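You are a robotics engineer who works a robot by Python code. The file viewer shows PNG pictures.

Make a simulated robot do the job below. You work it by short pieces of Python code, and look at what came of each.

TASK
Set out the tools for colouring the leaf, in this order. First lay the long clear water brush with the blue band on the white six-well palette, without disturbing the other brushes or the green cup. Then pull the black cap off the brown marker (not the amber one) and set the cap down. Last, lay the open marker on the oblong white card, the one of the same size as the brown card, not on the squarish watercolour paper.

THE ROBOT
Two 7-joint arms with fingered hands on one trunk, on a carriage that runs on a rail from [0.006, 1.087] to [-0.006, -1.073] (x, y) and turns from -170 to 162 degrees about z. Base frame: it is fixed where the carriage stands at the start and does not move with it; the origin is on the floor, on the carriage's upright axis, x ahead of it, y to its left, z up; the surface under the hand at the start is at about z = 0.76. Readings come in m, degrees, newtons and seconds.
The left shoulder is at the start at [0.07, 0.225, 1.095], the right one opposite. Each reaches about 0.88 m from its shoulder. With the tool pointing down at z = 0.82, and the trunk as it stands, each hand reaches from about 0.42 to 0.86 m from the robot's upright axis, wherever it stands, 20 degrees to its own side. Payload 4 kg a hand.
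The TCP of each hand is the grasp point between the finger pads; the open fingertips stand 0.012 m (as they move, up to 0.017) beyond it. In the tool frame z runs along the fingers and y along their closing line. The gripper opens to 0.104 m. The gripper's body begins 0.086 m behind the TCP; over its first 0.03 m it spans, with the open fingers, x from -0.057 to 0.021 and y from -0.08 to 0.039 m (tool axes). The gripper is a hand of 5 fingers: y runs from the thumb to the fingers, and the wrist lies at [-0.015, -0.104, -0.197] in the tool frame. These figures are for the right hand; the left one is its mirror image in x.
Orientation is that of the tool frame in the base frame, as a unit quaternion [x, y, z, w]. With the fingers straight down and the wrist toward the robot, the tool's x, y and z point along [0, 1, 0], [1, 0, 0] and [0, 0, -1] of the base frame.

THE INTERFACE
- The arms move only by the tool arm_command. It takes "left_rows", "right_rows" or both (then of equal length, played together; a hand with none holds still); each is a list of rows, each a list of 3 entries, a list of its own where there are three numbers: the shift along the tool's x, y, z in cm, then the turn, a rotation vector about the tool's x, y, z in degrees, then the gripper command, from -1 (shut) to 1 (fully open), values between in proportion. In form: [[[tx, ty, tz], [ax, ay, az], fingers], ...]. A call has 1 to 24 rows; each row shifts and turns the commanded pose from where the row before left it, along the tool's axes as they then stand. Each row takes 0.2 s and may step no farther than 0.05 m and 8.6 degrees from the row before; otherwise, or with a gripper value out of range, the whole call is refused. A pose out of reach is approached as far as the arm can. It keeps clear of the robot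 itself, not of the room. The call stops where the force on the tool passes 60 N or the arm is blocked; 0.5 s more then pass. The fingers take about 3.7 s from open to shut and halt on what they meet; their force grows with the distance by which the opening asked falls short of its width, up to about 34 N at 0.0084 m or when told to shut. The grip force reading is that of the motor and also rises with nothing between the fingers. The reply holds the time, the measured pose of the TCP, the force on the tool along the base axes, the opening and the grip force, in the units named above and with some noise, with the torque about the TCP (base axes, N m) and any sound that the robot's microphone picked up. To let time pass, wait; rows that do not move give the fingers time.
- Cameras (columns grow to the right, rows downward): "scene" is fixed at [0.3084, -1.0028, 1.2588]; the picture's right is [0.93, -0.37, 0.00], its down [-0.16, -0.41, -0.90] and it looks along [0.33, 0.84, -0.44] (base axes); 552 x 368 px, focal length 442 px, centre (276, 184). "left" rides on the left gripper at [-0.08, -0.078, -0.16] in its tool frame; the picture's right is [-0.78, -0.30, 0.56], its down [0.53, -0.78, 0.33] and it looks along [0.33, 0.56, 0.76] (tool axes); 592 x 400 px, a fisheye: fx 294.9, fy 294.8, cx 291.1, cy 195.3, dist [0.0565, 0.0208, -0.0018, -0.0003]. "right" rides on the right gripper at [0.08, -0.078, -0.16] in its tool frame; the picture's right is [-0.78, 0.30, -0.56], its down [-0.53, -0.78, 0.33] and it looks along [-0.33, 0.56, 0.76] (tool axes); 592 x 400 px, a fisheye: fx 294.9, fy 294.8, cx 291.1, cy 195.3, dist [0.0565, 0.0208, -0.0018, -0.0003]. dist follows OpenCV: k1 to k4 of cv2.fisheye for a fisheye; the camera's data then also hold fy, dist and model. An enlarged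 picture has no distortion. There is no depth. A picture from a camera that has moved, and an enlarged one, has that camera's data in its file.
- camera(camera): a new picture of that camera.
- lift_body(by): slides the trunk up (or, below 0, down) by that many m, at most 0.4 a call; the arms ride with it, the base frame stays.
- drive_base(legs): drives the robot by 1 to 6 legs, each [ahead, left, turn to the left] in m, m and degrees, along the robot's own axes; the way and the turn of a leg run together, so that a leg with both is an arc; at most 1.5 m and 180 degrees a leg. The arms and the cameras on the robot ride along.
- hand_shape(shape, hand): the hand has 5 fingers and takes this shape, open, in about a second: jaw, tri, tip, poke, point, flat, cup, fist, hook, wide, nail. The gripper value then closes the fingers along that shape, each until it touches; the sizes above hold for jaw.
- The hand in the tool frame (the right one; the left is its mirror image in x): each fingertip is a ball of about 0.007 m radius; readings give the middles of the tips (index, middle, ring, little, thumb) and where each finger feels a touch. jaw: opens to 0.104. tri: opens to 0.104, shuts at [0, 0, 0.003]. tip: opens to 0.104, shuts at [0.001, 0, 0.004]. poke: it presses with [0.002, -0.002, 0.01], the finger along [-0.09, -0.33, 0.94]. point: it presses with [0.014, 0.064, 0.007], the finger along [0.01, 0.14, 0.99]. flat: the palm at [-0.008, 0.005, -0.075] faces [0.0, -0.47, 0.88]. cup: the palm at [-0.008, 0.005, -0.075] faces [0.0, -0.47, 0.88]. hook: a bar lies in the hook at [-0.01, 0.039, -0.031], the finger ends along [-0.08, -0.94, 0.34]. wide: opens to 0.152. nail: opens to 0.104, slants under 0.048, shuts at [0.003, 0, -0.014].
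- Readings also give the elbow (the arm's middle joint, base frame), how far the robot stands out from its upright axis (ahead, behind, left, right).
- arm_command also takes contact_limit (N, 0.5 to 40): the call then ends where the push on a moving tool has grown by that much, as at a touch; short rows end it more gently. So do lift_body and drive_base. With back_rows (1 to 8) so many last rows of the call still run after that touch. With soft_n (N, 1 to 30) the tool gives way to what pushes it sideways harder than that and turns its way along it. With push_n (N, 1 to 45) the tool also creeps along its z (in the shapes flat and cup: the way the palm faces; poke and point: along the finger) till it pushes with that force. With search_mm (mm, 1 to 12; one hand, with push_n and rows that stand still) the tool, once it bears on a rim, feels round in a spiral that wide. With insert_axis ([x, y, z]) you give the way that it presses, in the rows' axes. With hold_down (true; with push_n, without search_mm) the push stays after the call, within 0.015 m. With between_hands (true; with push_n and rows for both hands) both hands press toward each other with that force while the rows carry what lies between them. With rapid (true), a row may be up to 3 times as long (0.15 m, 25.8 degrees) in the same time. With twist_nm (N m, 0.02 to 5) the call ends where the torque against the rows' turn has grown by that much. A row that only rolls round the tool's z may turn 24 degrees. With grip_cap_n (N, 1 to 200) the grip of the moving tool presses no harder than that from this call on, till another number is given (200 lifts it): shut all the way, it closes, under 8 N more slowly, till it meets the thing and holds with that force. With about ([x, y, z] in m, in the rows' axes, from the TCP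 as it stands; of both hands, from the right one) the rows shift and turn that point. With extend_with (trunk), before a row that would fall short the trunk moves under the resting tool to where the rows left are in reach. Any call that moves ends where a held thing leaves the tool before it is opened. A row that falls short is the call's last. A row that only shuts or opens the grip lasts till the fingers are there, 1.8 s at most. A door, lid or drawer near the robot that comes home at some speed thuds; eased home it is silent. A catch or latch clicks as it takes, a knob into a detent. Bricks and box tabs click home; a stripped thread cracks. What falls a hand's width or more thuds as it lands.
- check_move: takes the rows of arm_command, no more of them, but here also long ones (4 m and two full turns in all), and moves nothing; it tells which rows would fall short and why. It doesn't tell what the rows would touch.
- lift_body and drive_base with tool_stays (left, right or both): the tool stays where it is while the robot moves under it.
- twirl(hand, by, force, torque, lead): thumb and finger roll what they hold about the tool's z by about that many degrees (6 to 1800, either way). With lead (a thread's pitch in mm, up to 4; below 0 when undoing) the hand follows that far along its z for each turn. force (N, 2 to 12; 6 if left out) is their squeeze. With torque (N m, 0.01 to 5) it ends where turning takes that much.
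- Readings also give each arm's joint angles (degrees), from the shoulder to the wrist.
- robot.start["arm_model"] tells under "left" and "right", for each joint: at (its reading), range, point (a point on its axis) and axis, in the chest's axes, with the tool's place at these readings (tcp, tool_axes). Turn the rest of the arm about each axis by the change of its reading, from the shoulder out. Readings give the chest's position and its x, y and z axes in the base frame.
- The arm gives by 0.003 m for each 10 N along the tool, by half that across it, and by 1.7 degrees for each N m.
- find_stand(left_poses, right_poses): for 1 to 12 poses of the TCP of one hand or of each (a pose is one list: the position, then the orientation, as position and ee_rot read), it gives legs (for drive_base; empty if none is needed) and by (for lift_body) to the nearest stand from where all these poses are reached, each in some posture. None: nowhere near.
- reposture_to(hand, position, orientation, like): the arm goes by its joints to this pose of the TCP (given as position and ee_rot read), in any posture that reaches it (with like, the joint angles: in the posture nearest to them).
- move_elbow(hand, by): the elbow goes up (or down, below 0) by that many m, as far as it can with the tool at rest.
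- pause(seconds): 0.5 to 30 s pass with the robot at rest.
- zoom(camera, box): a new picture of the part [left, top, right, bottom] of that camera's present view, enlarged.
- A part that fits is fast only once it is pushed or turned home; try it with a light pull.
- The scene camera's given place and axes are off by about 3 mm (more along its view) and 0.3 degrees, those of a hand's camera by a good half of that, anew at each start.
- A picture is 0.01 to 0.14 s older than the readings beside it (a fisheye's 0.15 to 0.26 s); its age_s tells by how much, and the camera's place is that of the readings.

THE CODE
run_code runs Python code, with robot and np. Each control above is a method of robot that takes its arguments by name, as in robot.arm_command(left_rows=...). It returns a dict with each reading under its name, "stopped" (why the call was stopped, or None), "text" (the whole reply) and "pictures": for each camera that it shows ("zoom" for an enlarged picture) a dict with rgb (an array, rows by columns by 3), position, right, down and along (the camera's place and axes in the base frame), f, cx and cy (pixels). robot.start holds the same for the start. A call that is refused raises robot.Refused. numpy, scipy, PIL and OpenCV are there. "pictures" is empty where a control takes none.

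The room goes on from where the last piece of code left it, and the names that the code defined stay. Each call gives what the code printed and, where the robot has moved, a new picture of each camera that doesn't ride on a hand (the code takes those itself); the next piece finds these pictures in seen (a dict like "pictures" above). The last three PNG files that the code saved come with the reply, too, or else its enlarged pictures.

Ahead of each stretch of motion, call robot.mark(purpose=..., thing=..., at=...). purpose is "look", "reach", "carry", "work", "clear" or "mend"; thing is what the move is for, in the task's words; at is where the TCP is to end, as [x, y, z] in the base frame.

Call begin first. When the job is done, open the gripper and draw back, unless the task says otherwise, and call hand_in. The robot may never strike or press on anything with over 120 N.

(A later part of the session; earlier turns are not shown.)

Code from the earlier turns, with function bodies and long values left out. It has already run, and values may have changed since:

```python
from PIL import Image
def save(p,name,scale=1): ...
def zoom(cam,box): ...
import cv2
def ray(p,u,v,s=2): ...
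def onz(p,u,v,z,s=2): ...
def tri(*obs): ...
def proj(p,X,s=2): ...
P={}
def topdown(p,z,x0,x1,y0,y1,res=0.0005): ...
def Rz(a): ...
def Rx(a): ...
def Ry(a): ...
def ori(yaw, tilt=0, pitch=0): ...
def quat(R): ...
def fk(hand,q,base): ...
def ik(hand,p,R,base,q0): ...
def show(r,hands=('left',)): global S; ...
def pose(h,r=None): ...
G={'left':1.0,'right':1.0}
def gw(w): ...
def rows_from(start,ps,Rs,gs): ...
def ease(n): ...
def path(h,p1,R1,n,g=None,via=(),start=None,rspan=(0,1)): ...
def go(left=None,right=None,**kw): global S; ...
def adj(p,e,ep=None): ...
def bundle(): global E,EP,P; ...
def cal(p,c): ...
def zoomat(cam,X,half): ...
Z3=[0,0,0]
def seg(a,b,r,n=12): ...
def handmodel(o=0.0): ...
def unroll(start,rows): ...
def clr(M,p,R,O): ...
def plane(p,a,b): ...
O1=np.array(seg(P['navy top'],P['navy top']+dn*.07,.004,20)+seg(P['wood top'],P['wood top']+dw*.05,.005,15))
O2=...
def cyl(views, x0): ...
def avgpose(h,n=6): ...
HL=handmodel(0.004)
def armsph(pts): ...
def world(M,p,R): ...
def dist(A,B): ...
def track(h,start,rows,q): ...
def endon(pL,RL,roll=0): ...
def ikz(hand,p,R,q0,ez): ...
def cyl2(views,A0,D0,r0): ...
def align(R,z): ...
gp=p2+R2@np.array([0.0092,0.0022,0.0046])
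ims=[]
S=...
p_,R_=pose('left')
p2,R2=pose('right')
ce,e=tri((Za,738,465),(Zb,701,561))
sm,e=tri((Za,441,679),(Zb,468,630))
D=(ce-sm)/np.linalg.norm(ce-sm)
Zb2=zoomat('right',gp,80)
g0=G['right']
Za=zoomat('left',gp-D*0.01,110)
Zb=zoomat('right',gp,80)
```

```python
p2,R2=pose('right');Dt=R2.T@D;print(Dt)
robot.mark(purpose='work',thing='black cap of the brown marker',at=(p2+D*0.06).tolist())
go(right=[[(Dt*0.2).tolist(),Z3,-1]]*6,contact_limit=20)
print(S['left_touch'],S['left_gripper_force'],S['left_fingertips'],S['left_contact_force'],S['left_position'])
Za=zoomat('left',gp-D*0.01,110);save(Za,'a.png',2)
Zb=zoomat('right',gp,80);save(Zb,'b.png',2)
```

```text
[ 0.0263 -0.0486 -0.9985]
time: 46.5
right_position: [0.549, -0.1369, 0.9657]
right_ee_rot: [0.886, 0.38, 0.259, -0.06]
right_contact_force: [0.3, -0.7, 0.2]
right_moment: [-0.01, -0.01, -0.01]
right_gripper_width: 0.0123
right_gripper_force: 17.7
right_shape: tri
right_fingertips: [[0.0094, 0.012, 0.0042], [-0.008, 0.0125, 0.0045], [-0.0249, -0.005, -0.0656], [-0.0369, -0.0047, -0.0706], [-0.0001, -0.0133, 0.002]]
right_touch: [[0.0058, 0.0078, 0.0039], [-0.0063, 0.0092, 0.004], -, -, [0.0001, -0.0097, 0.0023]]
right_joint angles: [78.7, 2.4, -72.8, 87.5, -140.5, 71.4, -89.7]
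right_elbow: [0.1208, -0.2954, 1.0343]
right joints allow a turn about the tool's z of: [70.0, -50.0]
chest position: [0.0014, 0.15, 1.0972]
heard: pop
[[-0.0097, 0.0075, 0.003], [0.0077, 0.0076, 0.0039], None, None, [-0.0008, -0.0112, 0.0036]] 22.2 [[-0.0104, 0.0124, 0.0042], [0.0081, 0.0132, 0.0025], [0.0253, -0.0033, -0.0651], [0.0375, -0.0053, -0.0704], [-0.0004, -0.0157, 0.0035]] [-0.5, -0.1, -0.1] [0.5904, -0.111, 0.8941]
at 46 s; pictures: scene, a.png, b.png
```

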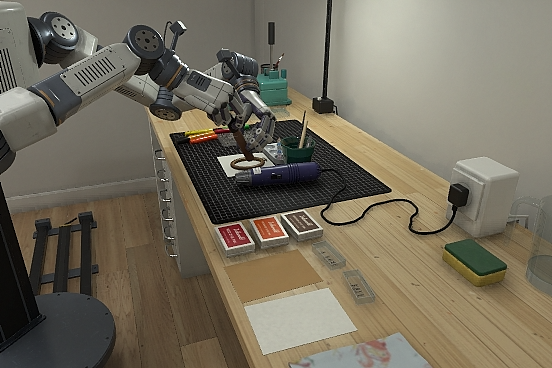

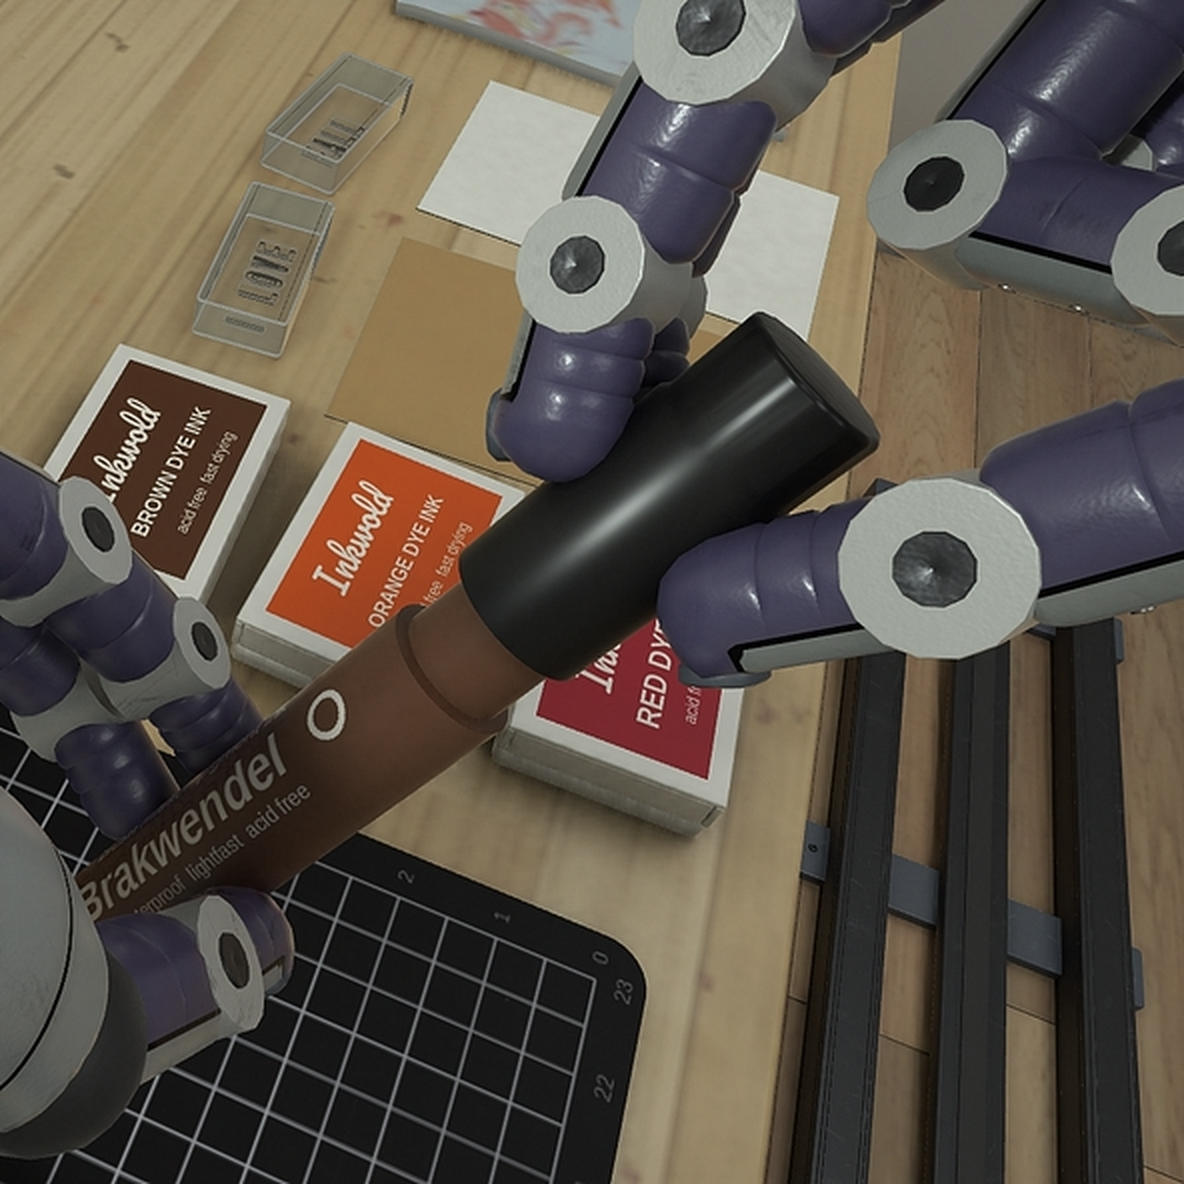

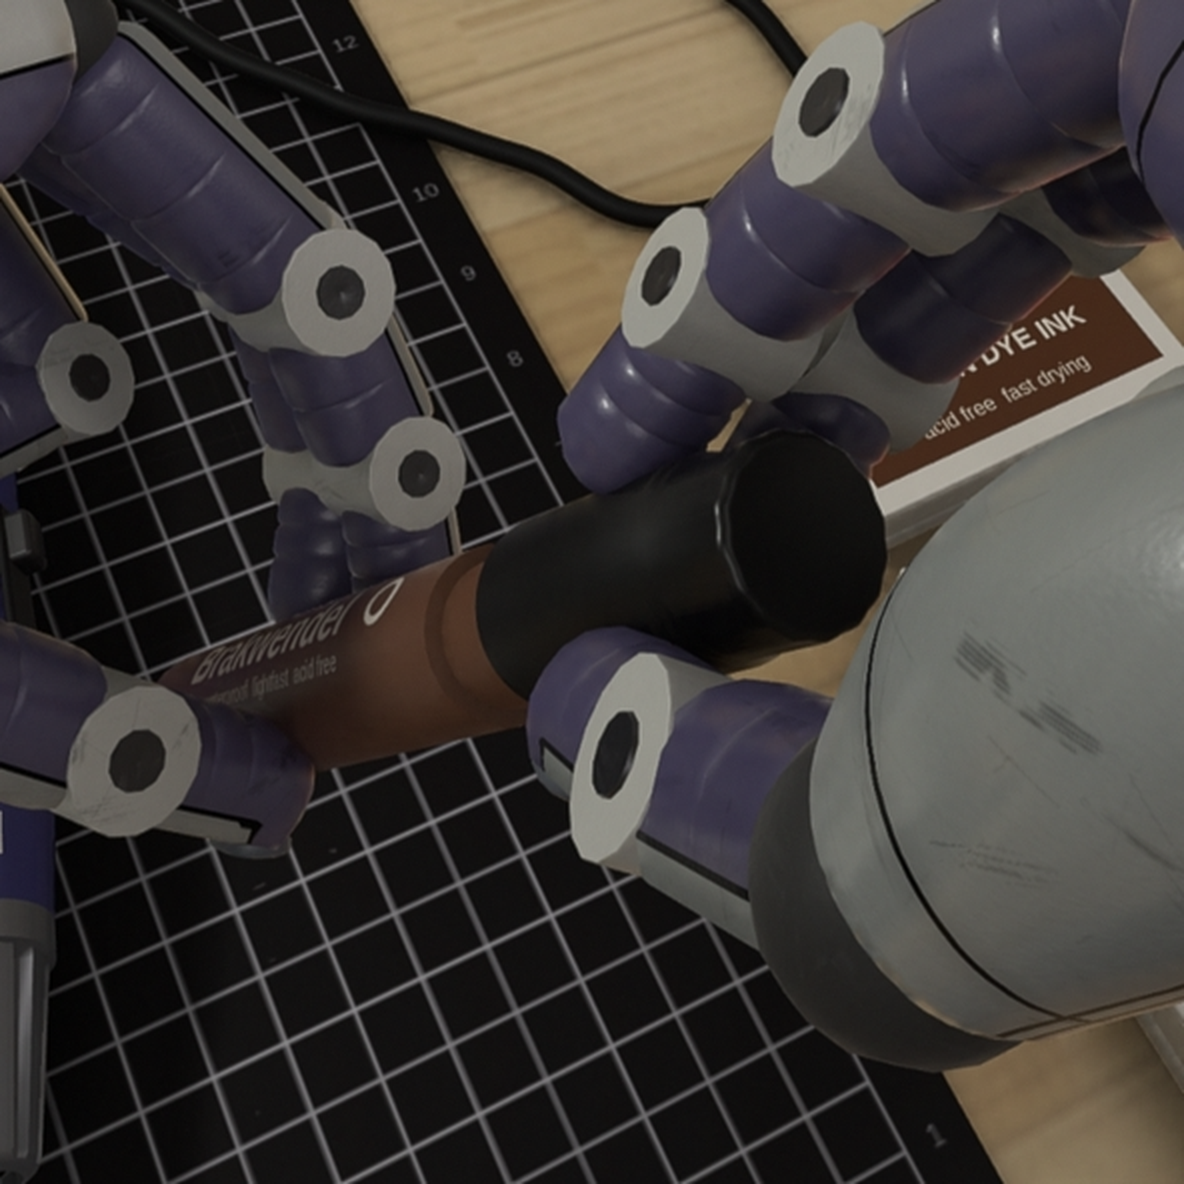

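```python
go(right=[[(Dt*s).tolist(),Z3,-1] for s in(0.4,0.8,1.1,1.1,0.7,0.3)],grip_cap_n=12)
print(S['left_touch'],S['left_gripper_force'],S['left_fingertips'],S['left_contact_force'],S['left_position'])
Za=zoomat('left',gp+D*0.015,130);save(Za,'a.png',2)
Zb=zoomat('right',gp+D*0.03,80);save(Zb,'b.png',2)
Zc=zoomat('scene',gp,50);save(Zc,'c.png',2)
```

```text
time: 48.1
right_position: [0.5303, -0.1487, 1.0034]
right_ee_rot: [0.886, 0.38, 0.258, -0.06]
right_contact_force: [-0.4, 0.7, 1.3]
right_moment: [0.0, -0.02, 0.02]
right_gripper_width: 0.0135
right_gripper_force: 11.6
right_shape: tri
right_fingertips: [[0.0094, 0.012, 0.0042], [-0.0093, 0.0135, 0.0028], [-0.0249, -0.005, -0.0656], [-0.0369, -0.0047, -0.0706], [0.0005, -0.015, 0.0023]]
right_touch: [[0.0055, 0.0081, 0.0042], [-0.0064, 0.0082, 0.0033], -, -, [0.0009, -0.0102, 0.0018]]
right_joint angles: [82.0, 5.1, -70.2, 90.7, -136.2, 74.7, -90.8]
right_elbow: [0.1109, -0.3079, 1.0518]
right joints allow a turn about the tool's z of: [80.0, -60.0]
chest position: [0.0015, 0.15, 1.0972]
[[-0.0089, 0.01, 0.0035], [0.0089, 0.008, 0.0044], None, None, [-0.0009, -0.011, 0.0033]] 21.1 [[-0.0091, 0.0131, 0.0038], [0.0105, 0.0125, 0.0031], [0.0253, -0.0033, -0.0651], [0.0375, -0.0053, -0.0704], [-0.0008, -0.0152, 0.0039]] [-1.0, -0.1, 0.0] [0.5904, -0.1111, 0.8941]
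at 48 s; pictures: scene, a.png, b.png, c.png
```

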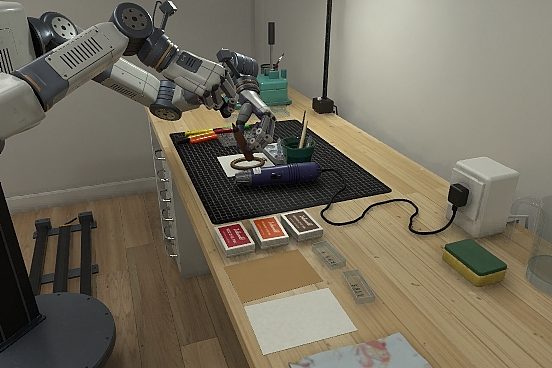

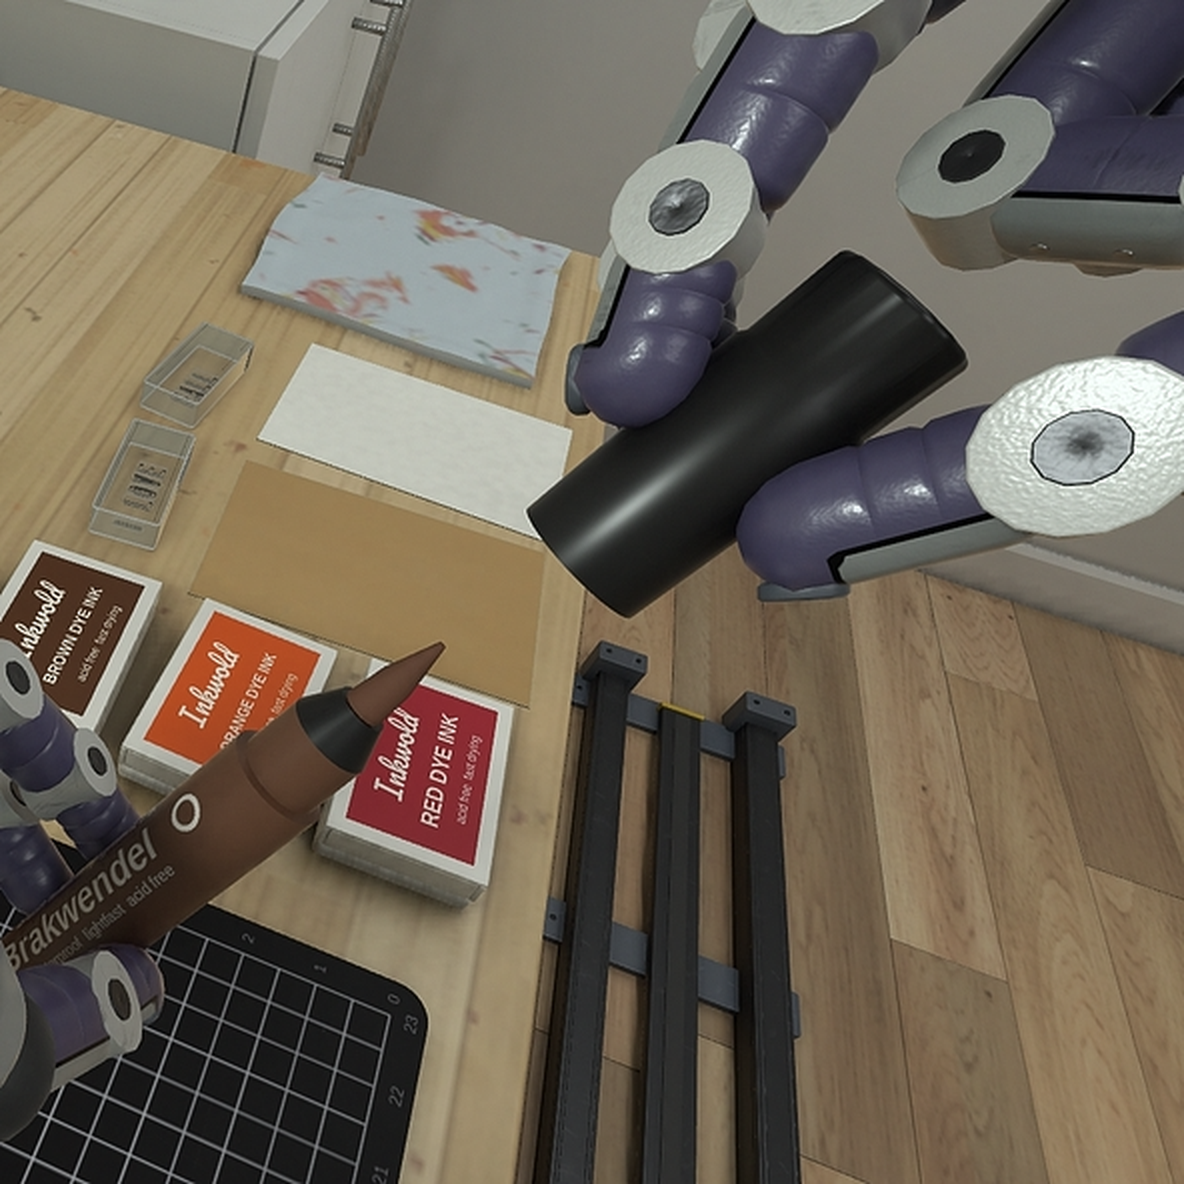

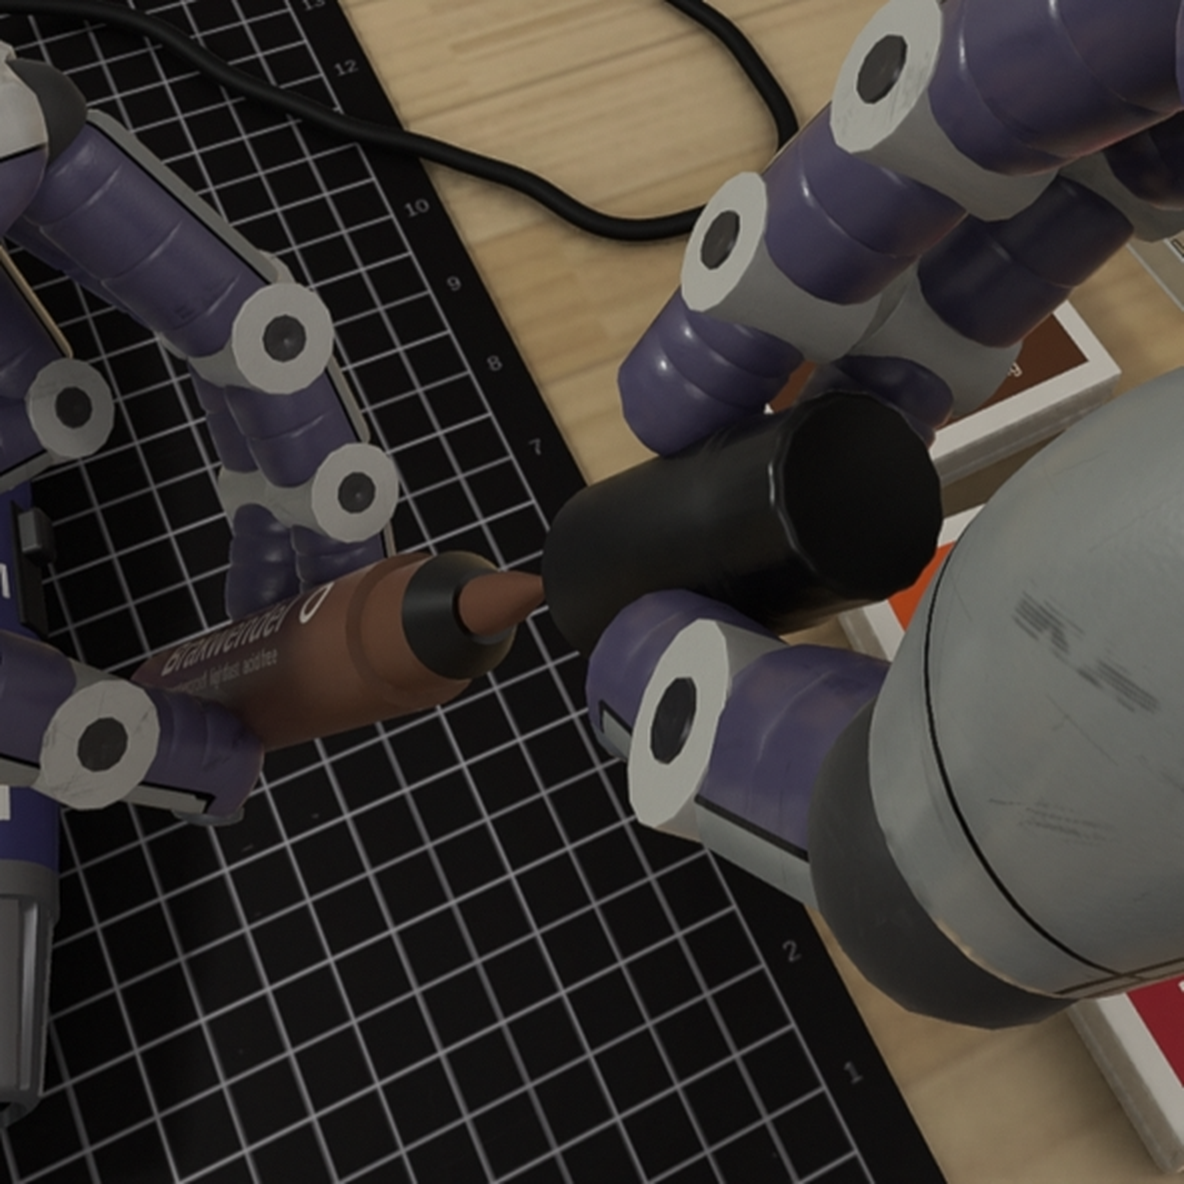

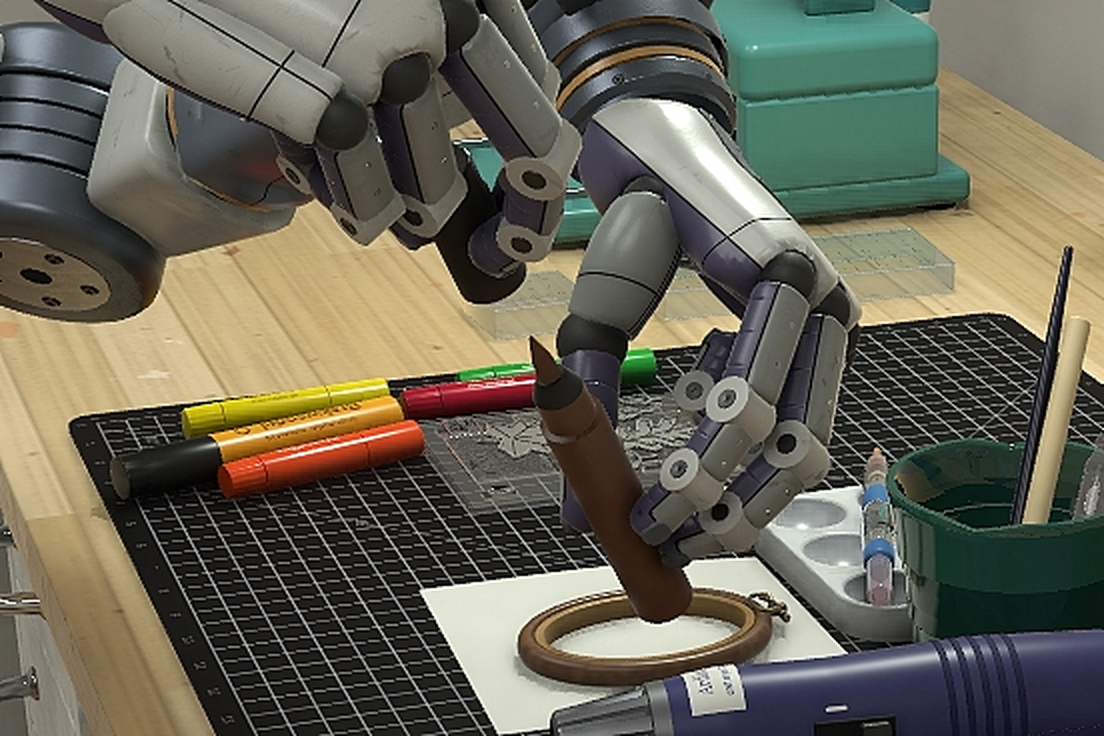

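```python
p_,R_=pose('left');p2,R2=pose('right')
ct,e=tri((Za,907,305),(Zb,858,497));cb,e2=tri((Za,577,564),(Zb,622,570),(Zc,496,281));Dc=(ct-cb)/np.linalg.norm(ct-cb)
print('cap',R2.T@(ct-p2),R2.T@(cb-p2),R2.T@Dc,e,e2)
nib,e=tri((Za,442,645),(Zc,531,338));sh,e2=tri((Za,281,772),(Zb,408,634),(Zc,575,418));Dm=(nib-sh)/np.linalg.norm(nib-sh)
print('marker',R_.T@(nib-p_),R_.T@(sh-p_),R_.T@Dm,e,e2)
print('mat edge',onz(Za,212,906,.7635),onz(Za,380,965,.7635),onz(Za,428,1040,.7635))
cb_t=R2.T@(cb-p2);Dc_t=R2.T@Dc;nib_t=R_.T@(nib-p_)
MK=np.array(seg(nib_t,[0.04,0,0.016],.01,14));CP=np.array(seg(cb_t,cb_t+Dc_t*.044,.01,6))
HR=handmodel(0.004)*[-1,1,1,1]
GUN=np.array(seg([.585,-.05,.785],[.80,-.085,.787],.026,12))
qL=np.array(S['left_joint angles']);qR=np.array(S['right_joint angles'])
for lp,ly,ry in[([.67,-.07,.91],-75,-20),([.67,-.07,.91],-90,-20),([.68,-.09,.91],-90,-10),([.67,-.05,.91],-75,-30)]:
    RC=ori(ry);pC=np.array([.53,-.155,.7635])-RC@cb_t
    rl=path('left',lp,ori(ly,15),14)+[[Z3,Z3,-1]]*4
    rr=path('right',pC+[0,0,.02],RC,18,via=[[.49,-.19,.99],[.525,-.16,.88]])
    ds=[dist(world(np.r_[HL,MK],*a),world(np.r_[HR,CP],*b)) for a,b in zip(unroll(pose('left'),rl),unroll(pose('right'),rr))]
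    a,_=track('left',pose('left'),rl,qL);b,_=track('right',pose('right'),rr,qR)
    print(lp,ly,ry,(np.array(ds)*1000).round(),round(min(clr(np.r_[HL,MK],*a_,np.r_[GUN,O1,O2]) for a_ in unroll(pose('left'),rl))*1000),a.round(),b.round(),max(np.linalg.norm(r_[1]) for r_ in rl))
    print('   ',robot.check_move(left_rows=rl,right_rows=rr)['text'].split('left fingertips')[0])
```

```text
cap [ 0.0013  0.0001 -0.0191] [0.0004 0.0009 0.0243] [ 0.0185 -0.0203 -0.9996] [1. 1.] [0.8 0.6 0.4]
marker [-0.0823 -0.0028 -0.0197] [-0.048  -0.003  -0.0106] [-0.967   0.004  -0.2548] [0.4 0.4] [1.7 1.9 0.8]
mat edge [ 0.5623 -0.2016  0.7635] [ 0.5029 -0.2051  0.7635] [ 0.483  -0.1856  0.7635]
[0.67, -0.07, 0.91] -75 -20 [ 3.  6. 12. 20. 28. 35. 38. 43. 44. 34. 25. 18. 15. 17. 22. 27. 31. 32.] 47 [ 51.  51. -33.  99.  55. -79.  -5.] [  77.   -2.  -88.   74. -134.   66. -124.] 5.750181032969267
    every row is in reach

[0.67, -0.07, 0.91] -90 -20 [ 3.  6. 13. 22. 31. 40. 46. 52. 59. 60. 55. 52. 49. 49. 51. 53. 56. 57.] 47 [ 50.  51. -29.  95.  65. -78. -24.] [  77.   -2.  -88.   74. -134.   66. -124.] 6.383529979596838
    every row is in reach

[0.68, -0.09, 0.91] -90 -10 [ 3.  6. 12. 20. 29. 35. 38. 43. 50. 55. 60. 62. 61. 60. 56. 52. 51. 50.] 48 [ 53.  48. -31.  90.  64. -78. -25.] [  77.    0.  -87.   74. -128.   60. -136.] 6.383529979596838
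    every row is in reach

[0.67, -0.05, 0.91] -75 -30 [ 3.  6. 14. 23. 33. 42. 48. 54. 43. 33. 24. 17. 14. 14. 18. 23. 27. 28.] 46 [ 48.  53. -30. 101.  56. -79.  -5.] [  77.   -4.  -88.   73. -137.   72. -113.] 5.750181032969267
    every row is in reach
at 48 s; pictures: scene
```

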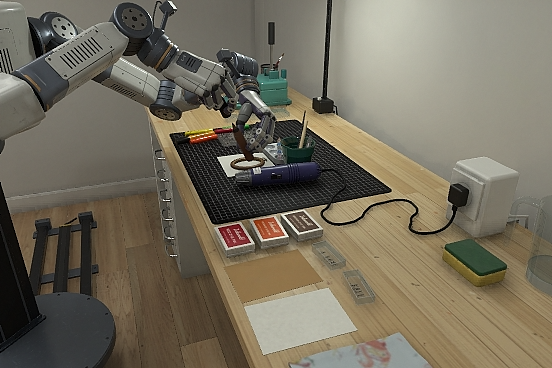

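```python
RC=ori(-20);pC=np.array([.535,-.155,.7635])-RC@cb_t
rl=path('left',[.67,-.07,.91],ori(-91,15),14)+[[Z3,Z3,-1]]*4
rr=path('right',pC+[0,0,.018],RC,18,via=[[.49,-.19,.99],[.53,-.16,.88]])
robot.mark(purpose='carry',thing='black cap of the brown marker',at=pC.tolist())
go(left=rl,right=rr,grip_cap_n=12)
Za=zoomat('left',pC+[0,0,.01],60);save(Za,'a.png',2)
Zb=zoomat('right',pC+[0,0,.01],80);save(Zb,'b.png',2)
Zc=zoomat('scene',pC+[0,0,.01],32);save(Zc,'c.png',2)
```

```text
time: 52.2
left_position: [0.669, -0.0683, 0.9107]
left_ee_rot: [0.992, -0.007, 0.128, -0.001]
left_contact_force: [0.6, -0.6, 0.2]
left_moment: [-0.03, 0.04, 0.0]
left_gripper_width: 0.0148
left_gripper_force: 12.2
left_shape: tri
left_fingertips: [[-0.0082, 0.0132, 0.004], [0.0083, 0.0135, 0.0043], [0.0253, -0.0033, -0.0651], [0.0375, -0.0053, -0.0704], [-0.0007, -0.0156, 0.0018]]
left_touch: [[-0.008, 0.0089, 0.0035], [0.0079, 0.0083, 0.0055], -, -, [0.0006, -0.011, 0.0035]]
left_joint angles: [49.7, 50.9, -28.8, 95.0, 66.1, -78.0, -24.7]
left_elbow: [0.5226, 0.3023, 0.9649]
right_position: [0.5333, -0.154, 0.8063]
right_ee_rot: [0.82, 0.572, 0.0, 0.002]
right_contact_force: [-0.3, 0.2, 0.3]
right_moment: [-0.02, -0.01, 0.01]
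right_gripper_width: 0.0135
right_gripper_force: 12.2
right_shape: tri
right_fingertips: [[0.0094, 0.012, 0.0042], [-0.0093, 0.0135, 0.0028], [-0.0249, -0.005, -0.0656], [-0.0369, -0.0047, -0.0706], [0.0005, -0.015, 0.0023]]
right_touch: [[0.0066, 0.0087, 0.0043], [-0.0061, 0.0092, 0.0032], -, -, [0.0001, -0.01, 0.002]]
right_joint angles: [76.0, -2.9, -87.6, 72.4, -134.4, 65.5, -124.1]
right_elbow: [0.1405, -0.268, 1.0142]
left joints allow a turn about the tool's z of: [150.0, -100.0]
right joints allow a turn about the tool's z of: [50.0, -30.0]
chest position: [0.0014, 0.1501, 1.0969]
at 52 s; pictures: scene, a.png, b.png, c.png
```

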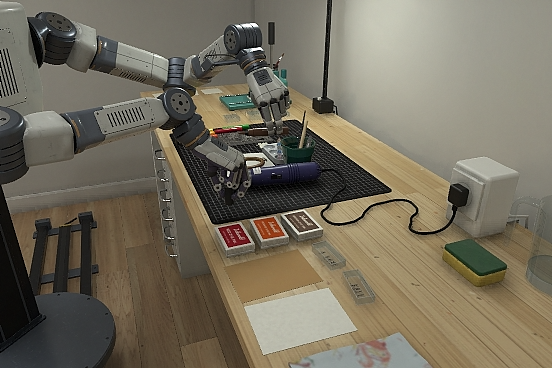

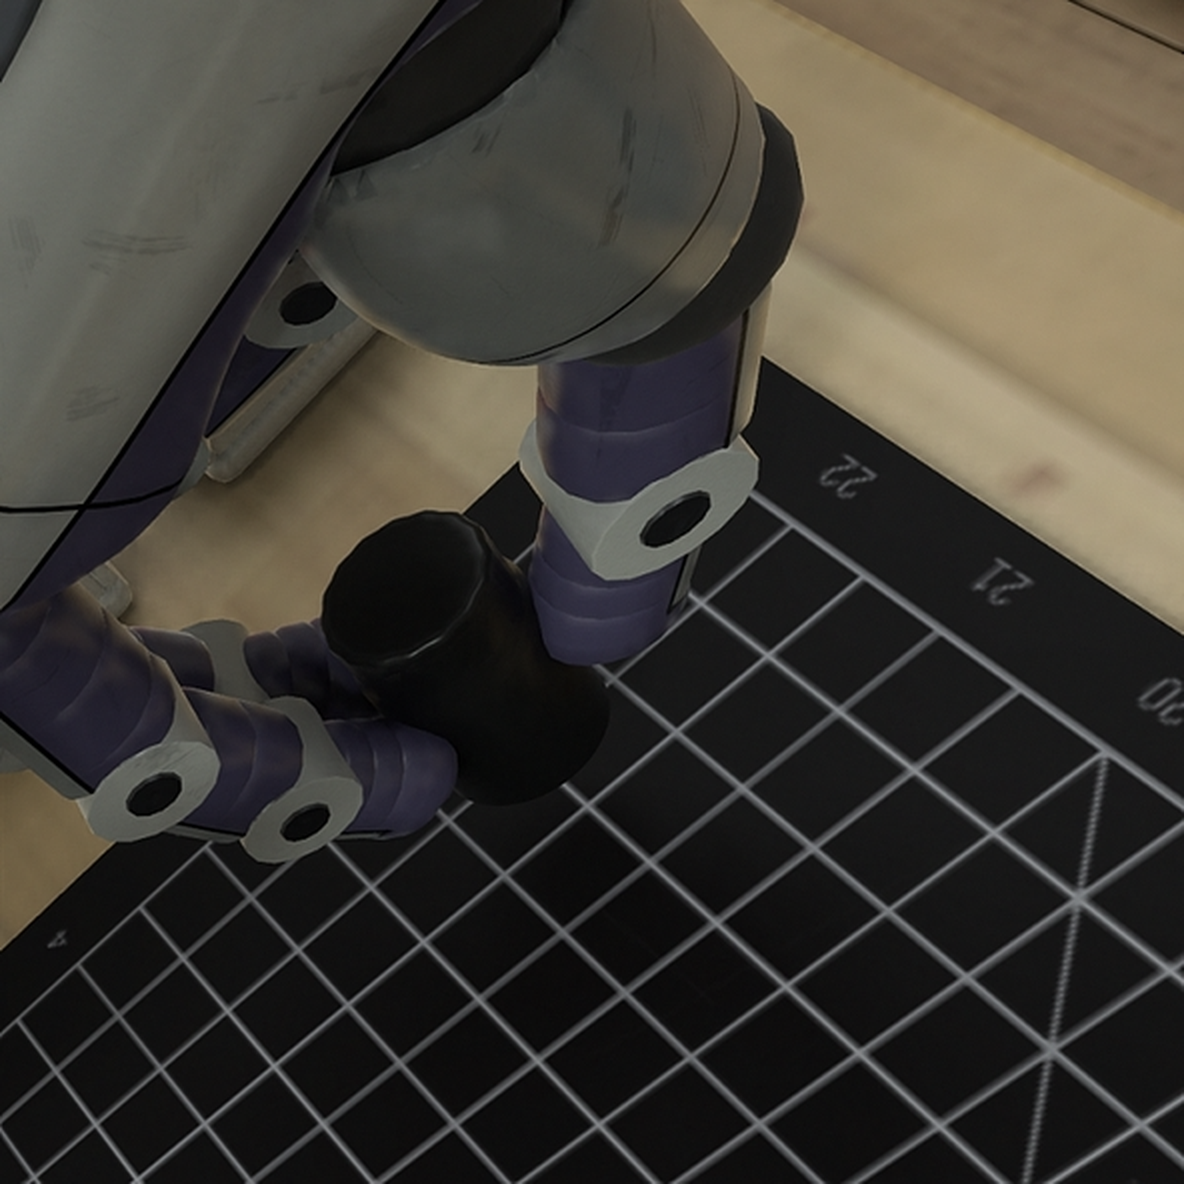

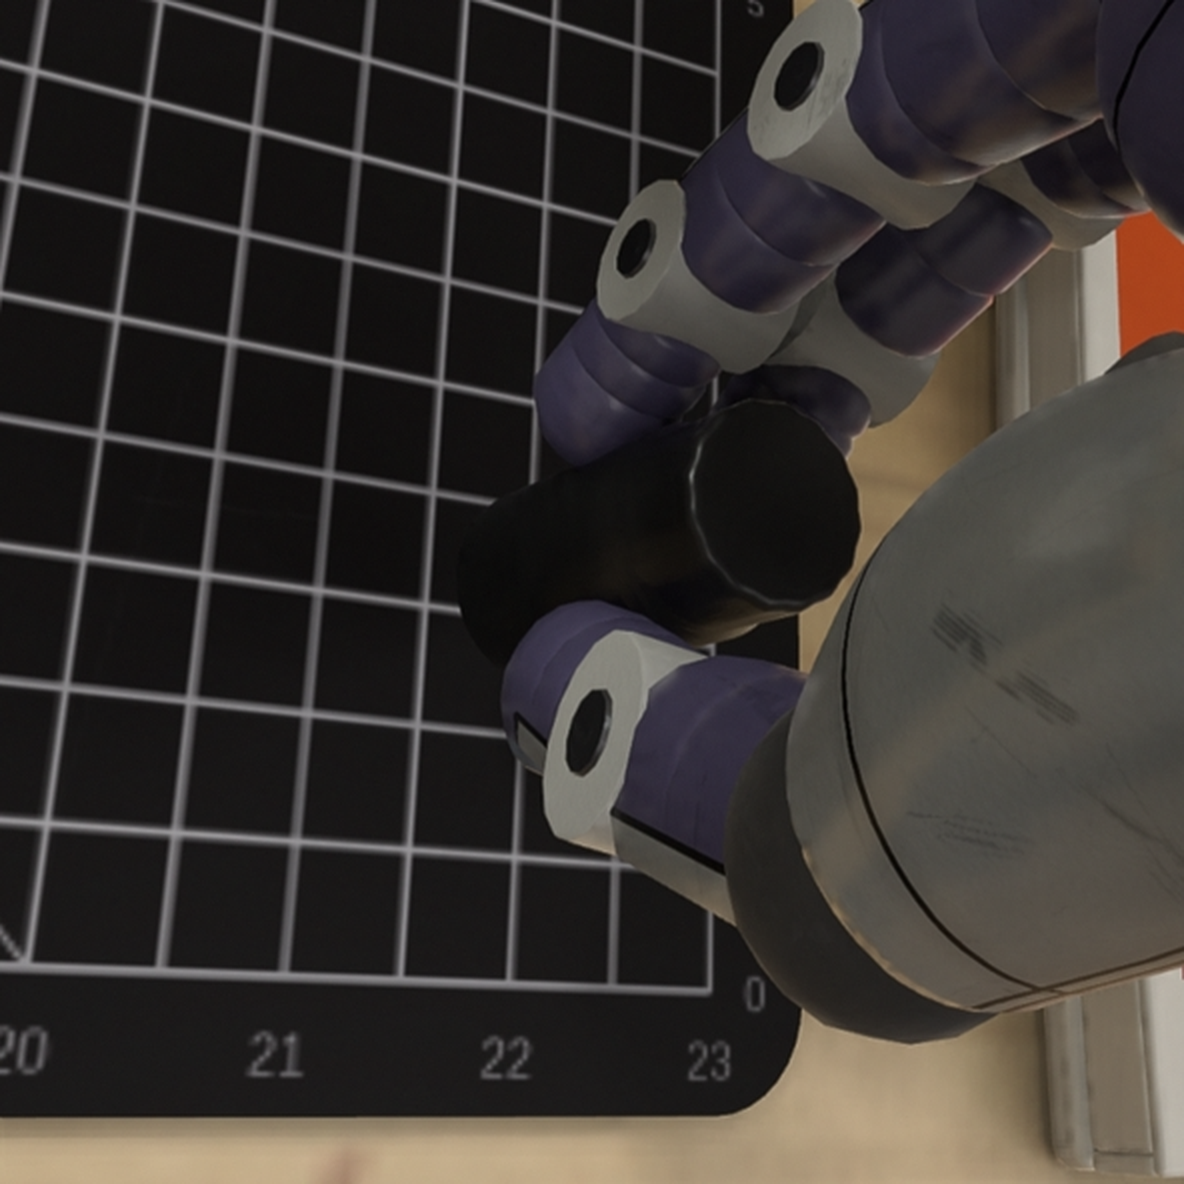

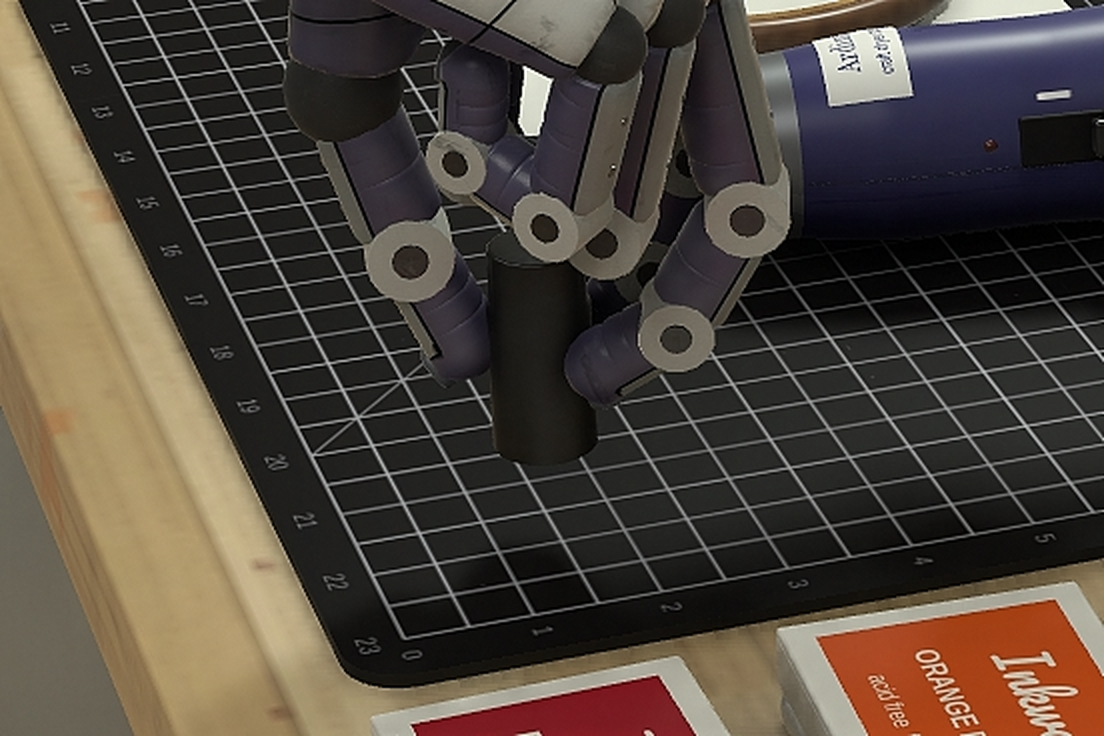

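```python
r=go(right=[[[0,0,s],Z3,-1] for s in(0.3,0.45,0.45,0.3,0.2,0.15,0.15,0.15,0.15)],contact_limit=2)
if r['stopped'] and r['right_position'][2]<0.791:
    robot.mark(purpose='clear',thing='black cap of the brown marker',at=[0.36,-0.33,0.98])
    go(right=[[Z3,Z3,gw(0.021)],[Z3,Z3,gw(0.042)]])
Zb=zoomat('right',pC+[0,0,.01],80);save(Zb,'b.png',2)
Zc=zoomat('scene',pC+[0,0,.01],32);save(Zc,'c.png',2)
```

```text
time: 54.6
right_position: [0.5345, -0.1533, 0.7881]
right_ee_rot: [0.82, 0.572, 0.0, 0.002]
right_contact_force: [0.0, 0.4, 0.5]
right_moment: [0.03, -0.03, 0.01]
right_gripper_width: 0.0138
right_gripper_force: 12.1
right_shape: tri
right_fingertips: [[0.0094, 0.012, 0.0042], [-0.0093, 0.0135, 0.0028], [-0.0249, -0.005, -0.0656], [-0.0369, -0.0047, -0.0706], [0.0005, -0.015, 0.0023]]
right_touch: [[0.0062, 0.0076, 0.0035], [-0.006, 0.0092, 0.0038], -, -, [-0.0001, -0.0102, 0.0018]]
right_joint angles: [74.6, -3.1, -88.9, 71.2, -135.5, 63.7, -123.6]
right_elbow: [0.14, -0.2648, 1.0043]
right joints allow a turn about the tool's z of: [50.0, -30.0]
chest position: [0.0013, 0.1501, 1.0969]
stopped in row 9 (right hand): the force on the tool changed by as much as was asked; the commanded pose now lies on the row's line, as far along as the tool got
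time: 56.2
right_position: [0.5346, -0.1533, 0.7877]
right_ee_rot: [0.82, 0.572, 0.0, 0.002]
right_contact_force: [-1.5, -0.3, 0.2]
right_mean force: [0.03, -0.25, 0.34]
right_moment: [-0.02, 0.0, 0.0]
right_gripper_width: 0.0414
right_gripper_force: 0.1
right_shape: tri
right_fingertips: [[0.0086, 0.0279, 0.0034], [-0.0086, 0.0278, 0.0041], [-0.0251, -0.0067, -0.0562], [-0.037, -0.0084, -0.0624], [0.0, -0.0292, 0.0027]]
right_joint angles: [74.6, -3.1, -88.9, 71.2, -135.6, 63.7, -123.6]
right_elbow: [0.14, -0.2648, 1.0043]
right joints allow a turn about the tool's z of: [50.0, -30.0]
chest position: [0.0015, 0.1501, 1.0969]
at 56 s; pictures: scene, b.png, c.png
```

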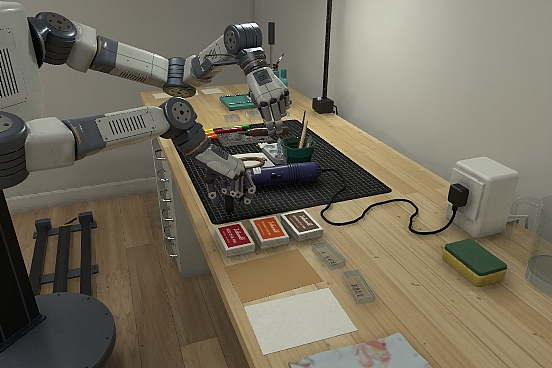

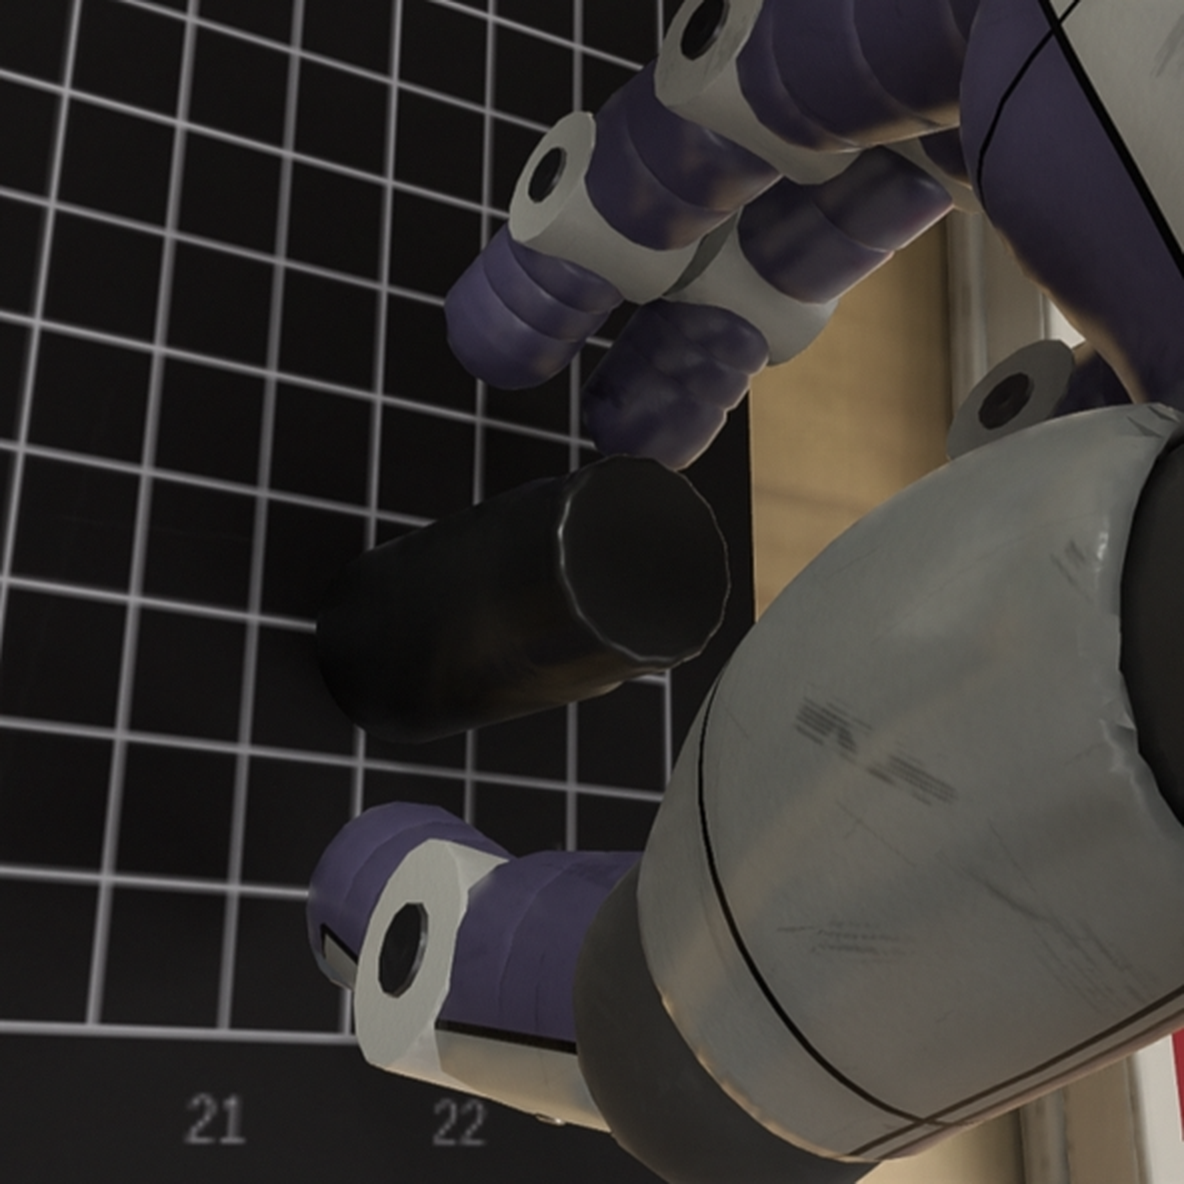

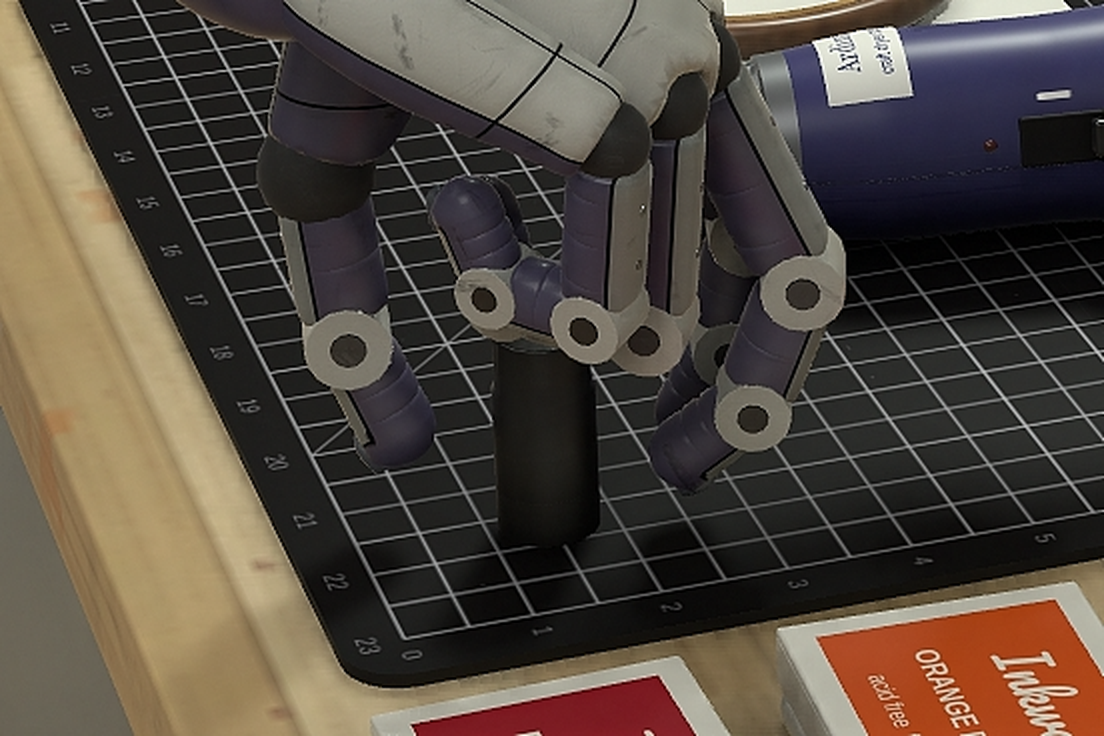

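```python
p2,R2=pose('right')
rr=path('right',[.28,-.36,.97],ori(-46),16,g=1.0,via=[p2+[0,0,.09],[.49,-.20,.90]],rspan=(0.2,1))
HRo=handmodel(0.03)*[-1,1,1,1];CAPO=np.array(seg([.535,-.1535,.77],[.535,-.1535,.80],.011,4))
print([(round(dist(world(np.r_[HL,MK],*pose('left')),world(HRo,*b))*1000),round(clr(HRo,*b,CAPO)*1000)) for b in unroll(pose('right'),rr)])
t=robot.check_move(right_rows=rr)['text'];print(t)
if t.startswith('every row'):
    robot.mark(purpose='clear',thing='black cap of the brown marker',at=[.28,-.36,.97])
    go(right=rr)
    card=np.mean([P[k] for k in('w1','w2','w3','w4')],0);print(card)
    robot.mark(purpose='carry',thing='open brown marker',at=[.561,-.522,.775])
    h=np.radians(S['robot x, y, heading'][2]);d=np.array([-0.0012,-0.22])
    r=robot.drive_base(legs=[[float(d@[np.cos(h),np.sin(h)]),float(d@[-np.sin(h),np.cos(h)]),0]]);S=r
    print('\n'.join(l for l in r['text'].split('\n') if not l.startswith('right_')))
    p_,R_=pose('left')
    Za=zoomat('left',p_+R_@[-.03,0,0],110);save(Za,'a.png',2)
    Zc=zoomat('scene',p_+R_@[-.02,0,0],40);save(Zc,'c.png',2)
```

```text
[(66, 21), (58, 20), (49, 24), (51, 38), (68, 59), (91, 84), (118, 111), (145, 140), (173, 171), (201, 203), (229, 235), (257, 267), (283, 297), (302, 319), (314, 332), (318, 337)]
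every row is in reach
right fingertips at the last pose, as now bent (base frame): [[0.305, -0.375, 0.964], [0.292, -0.388, 0.964], [0.257, -0.374, 1.024], [0.247, -0.381, 1.03], [0.259, -0.34, 0.965]]
time: 59.9
right_position: [0.2792, -0.362, 0.9681]
right_ee_rot: [0.926, 0.377, 0.0, -0.003]
right_contact_force: [-1.0, -0.6, -0.2]
right_moment: [0.01, -0.01, 0.0]
right_gripper_width: 0.0954
right_gripper_force: 0.1
right_shape: tri
right_fingertips: [[0.0091, 0.0574, 0.0034], [-0.0089, 0.059, 0.0042], [-0.0251, -0.0067, -0.0562], [-0.037, -0.0084, -0.0624], [-0.0002, -0.0603, 0.0007]]
right_joint angles: [88.3, 44.7, -75.4, 112.7, -119.4, 87.4, -115.3]
right_elbow: [-0.0995, -0.3971, 1.0962]
right joints allow a turn about the tool's z of: [310.0, -40.0]
chest position: [0.0013, 0.15, 1.0974]
[ 0.5411 -0.5211  0.7624]
time: 62.3
left_position: [0.6679, -0.2854, 0.9092]
left_ee_rot: [0.992, -0.007, 0.128, 0.0]
left_contact_force: [-0.4, 0.6, 0.7]
left_moment: [-0.03, 0.03, -0.01]
left_gripper_width: 0.0148
left_gripper_force: 12.4
left_shape: tri
left_fingertips: [[-0.0102, 0.0135, 0.004], [0.0089, 0.0136, 0.0047], [0.0253, -0.0033, -0.0651], [0.0375, -0.0053, -0.0704], [-0.0001, -0.0159, 0.0034]]
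left_touch: [[-0.0082, 0.0083, 0.0026], [0.0085, 0.0092, 0.0044], -, -, [-0.0001, -0.011, 0.0026]]
left_joint angles: [49.6, 50.9, -28.8, 95.0, 66.0, -78.0, -24.7]
left_elbow: [0.5234, 0.0851, 0.9661]
trunk travel left (down, up): [-0.591, 0.349]
robot x, y, heading: [0.0011, -0.072, -46.2]
stands out: [0.969, 1.075, 1.046, 0.943]
chest position: [-0.0, -0.0664, 1.0965]
chest axes: [[0.691, -0.7228, 0.0003], [0.7228, 0.691, -0.0005], [0.0001, 0.0006, 1.0]]
at 64 s; pictures: scene, a.png, c.png
```

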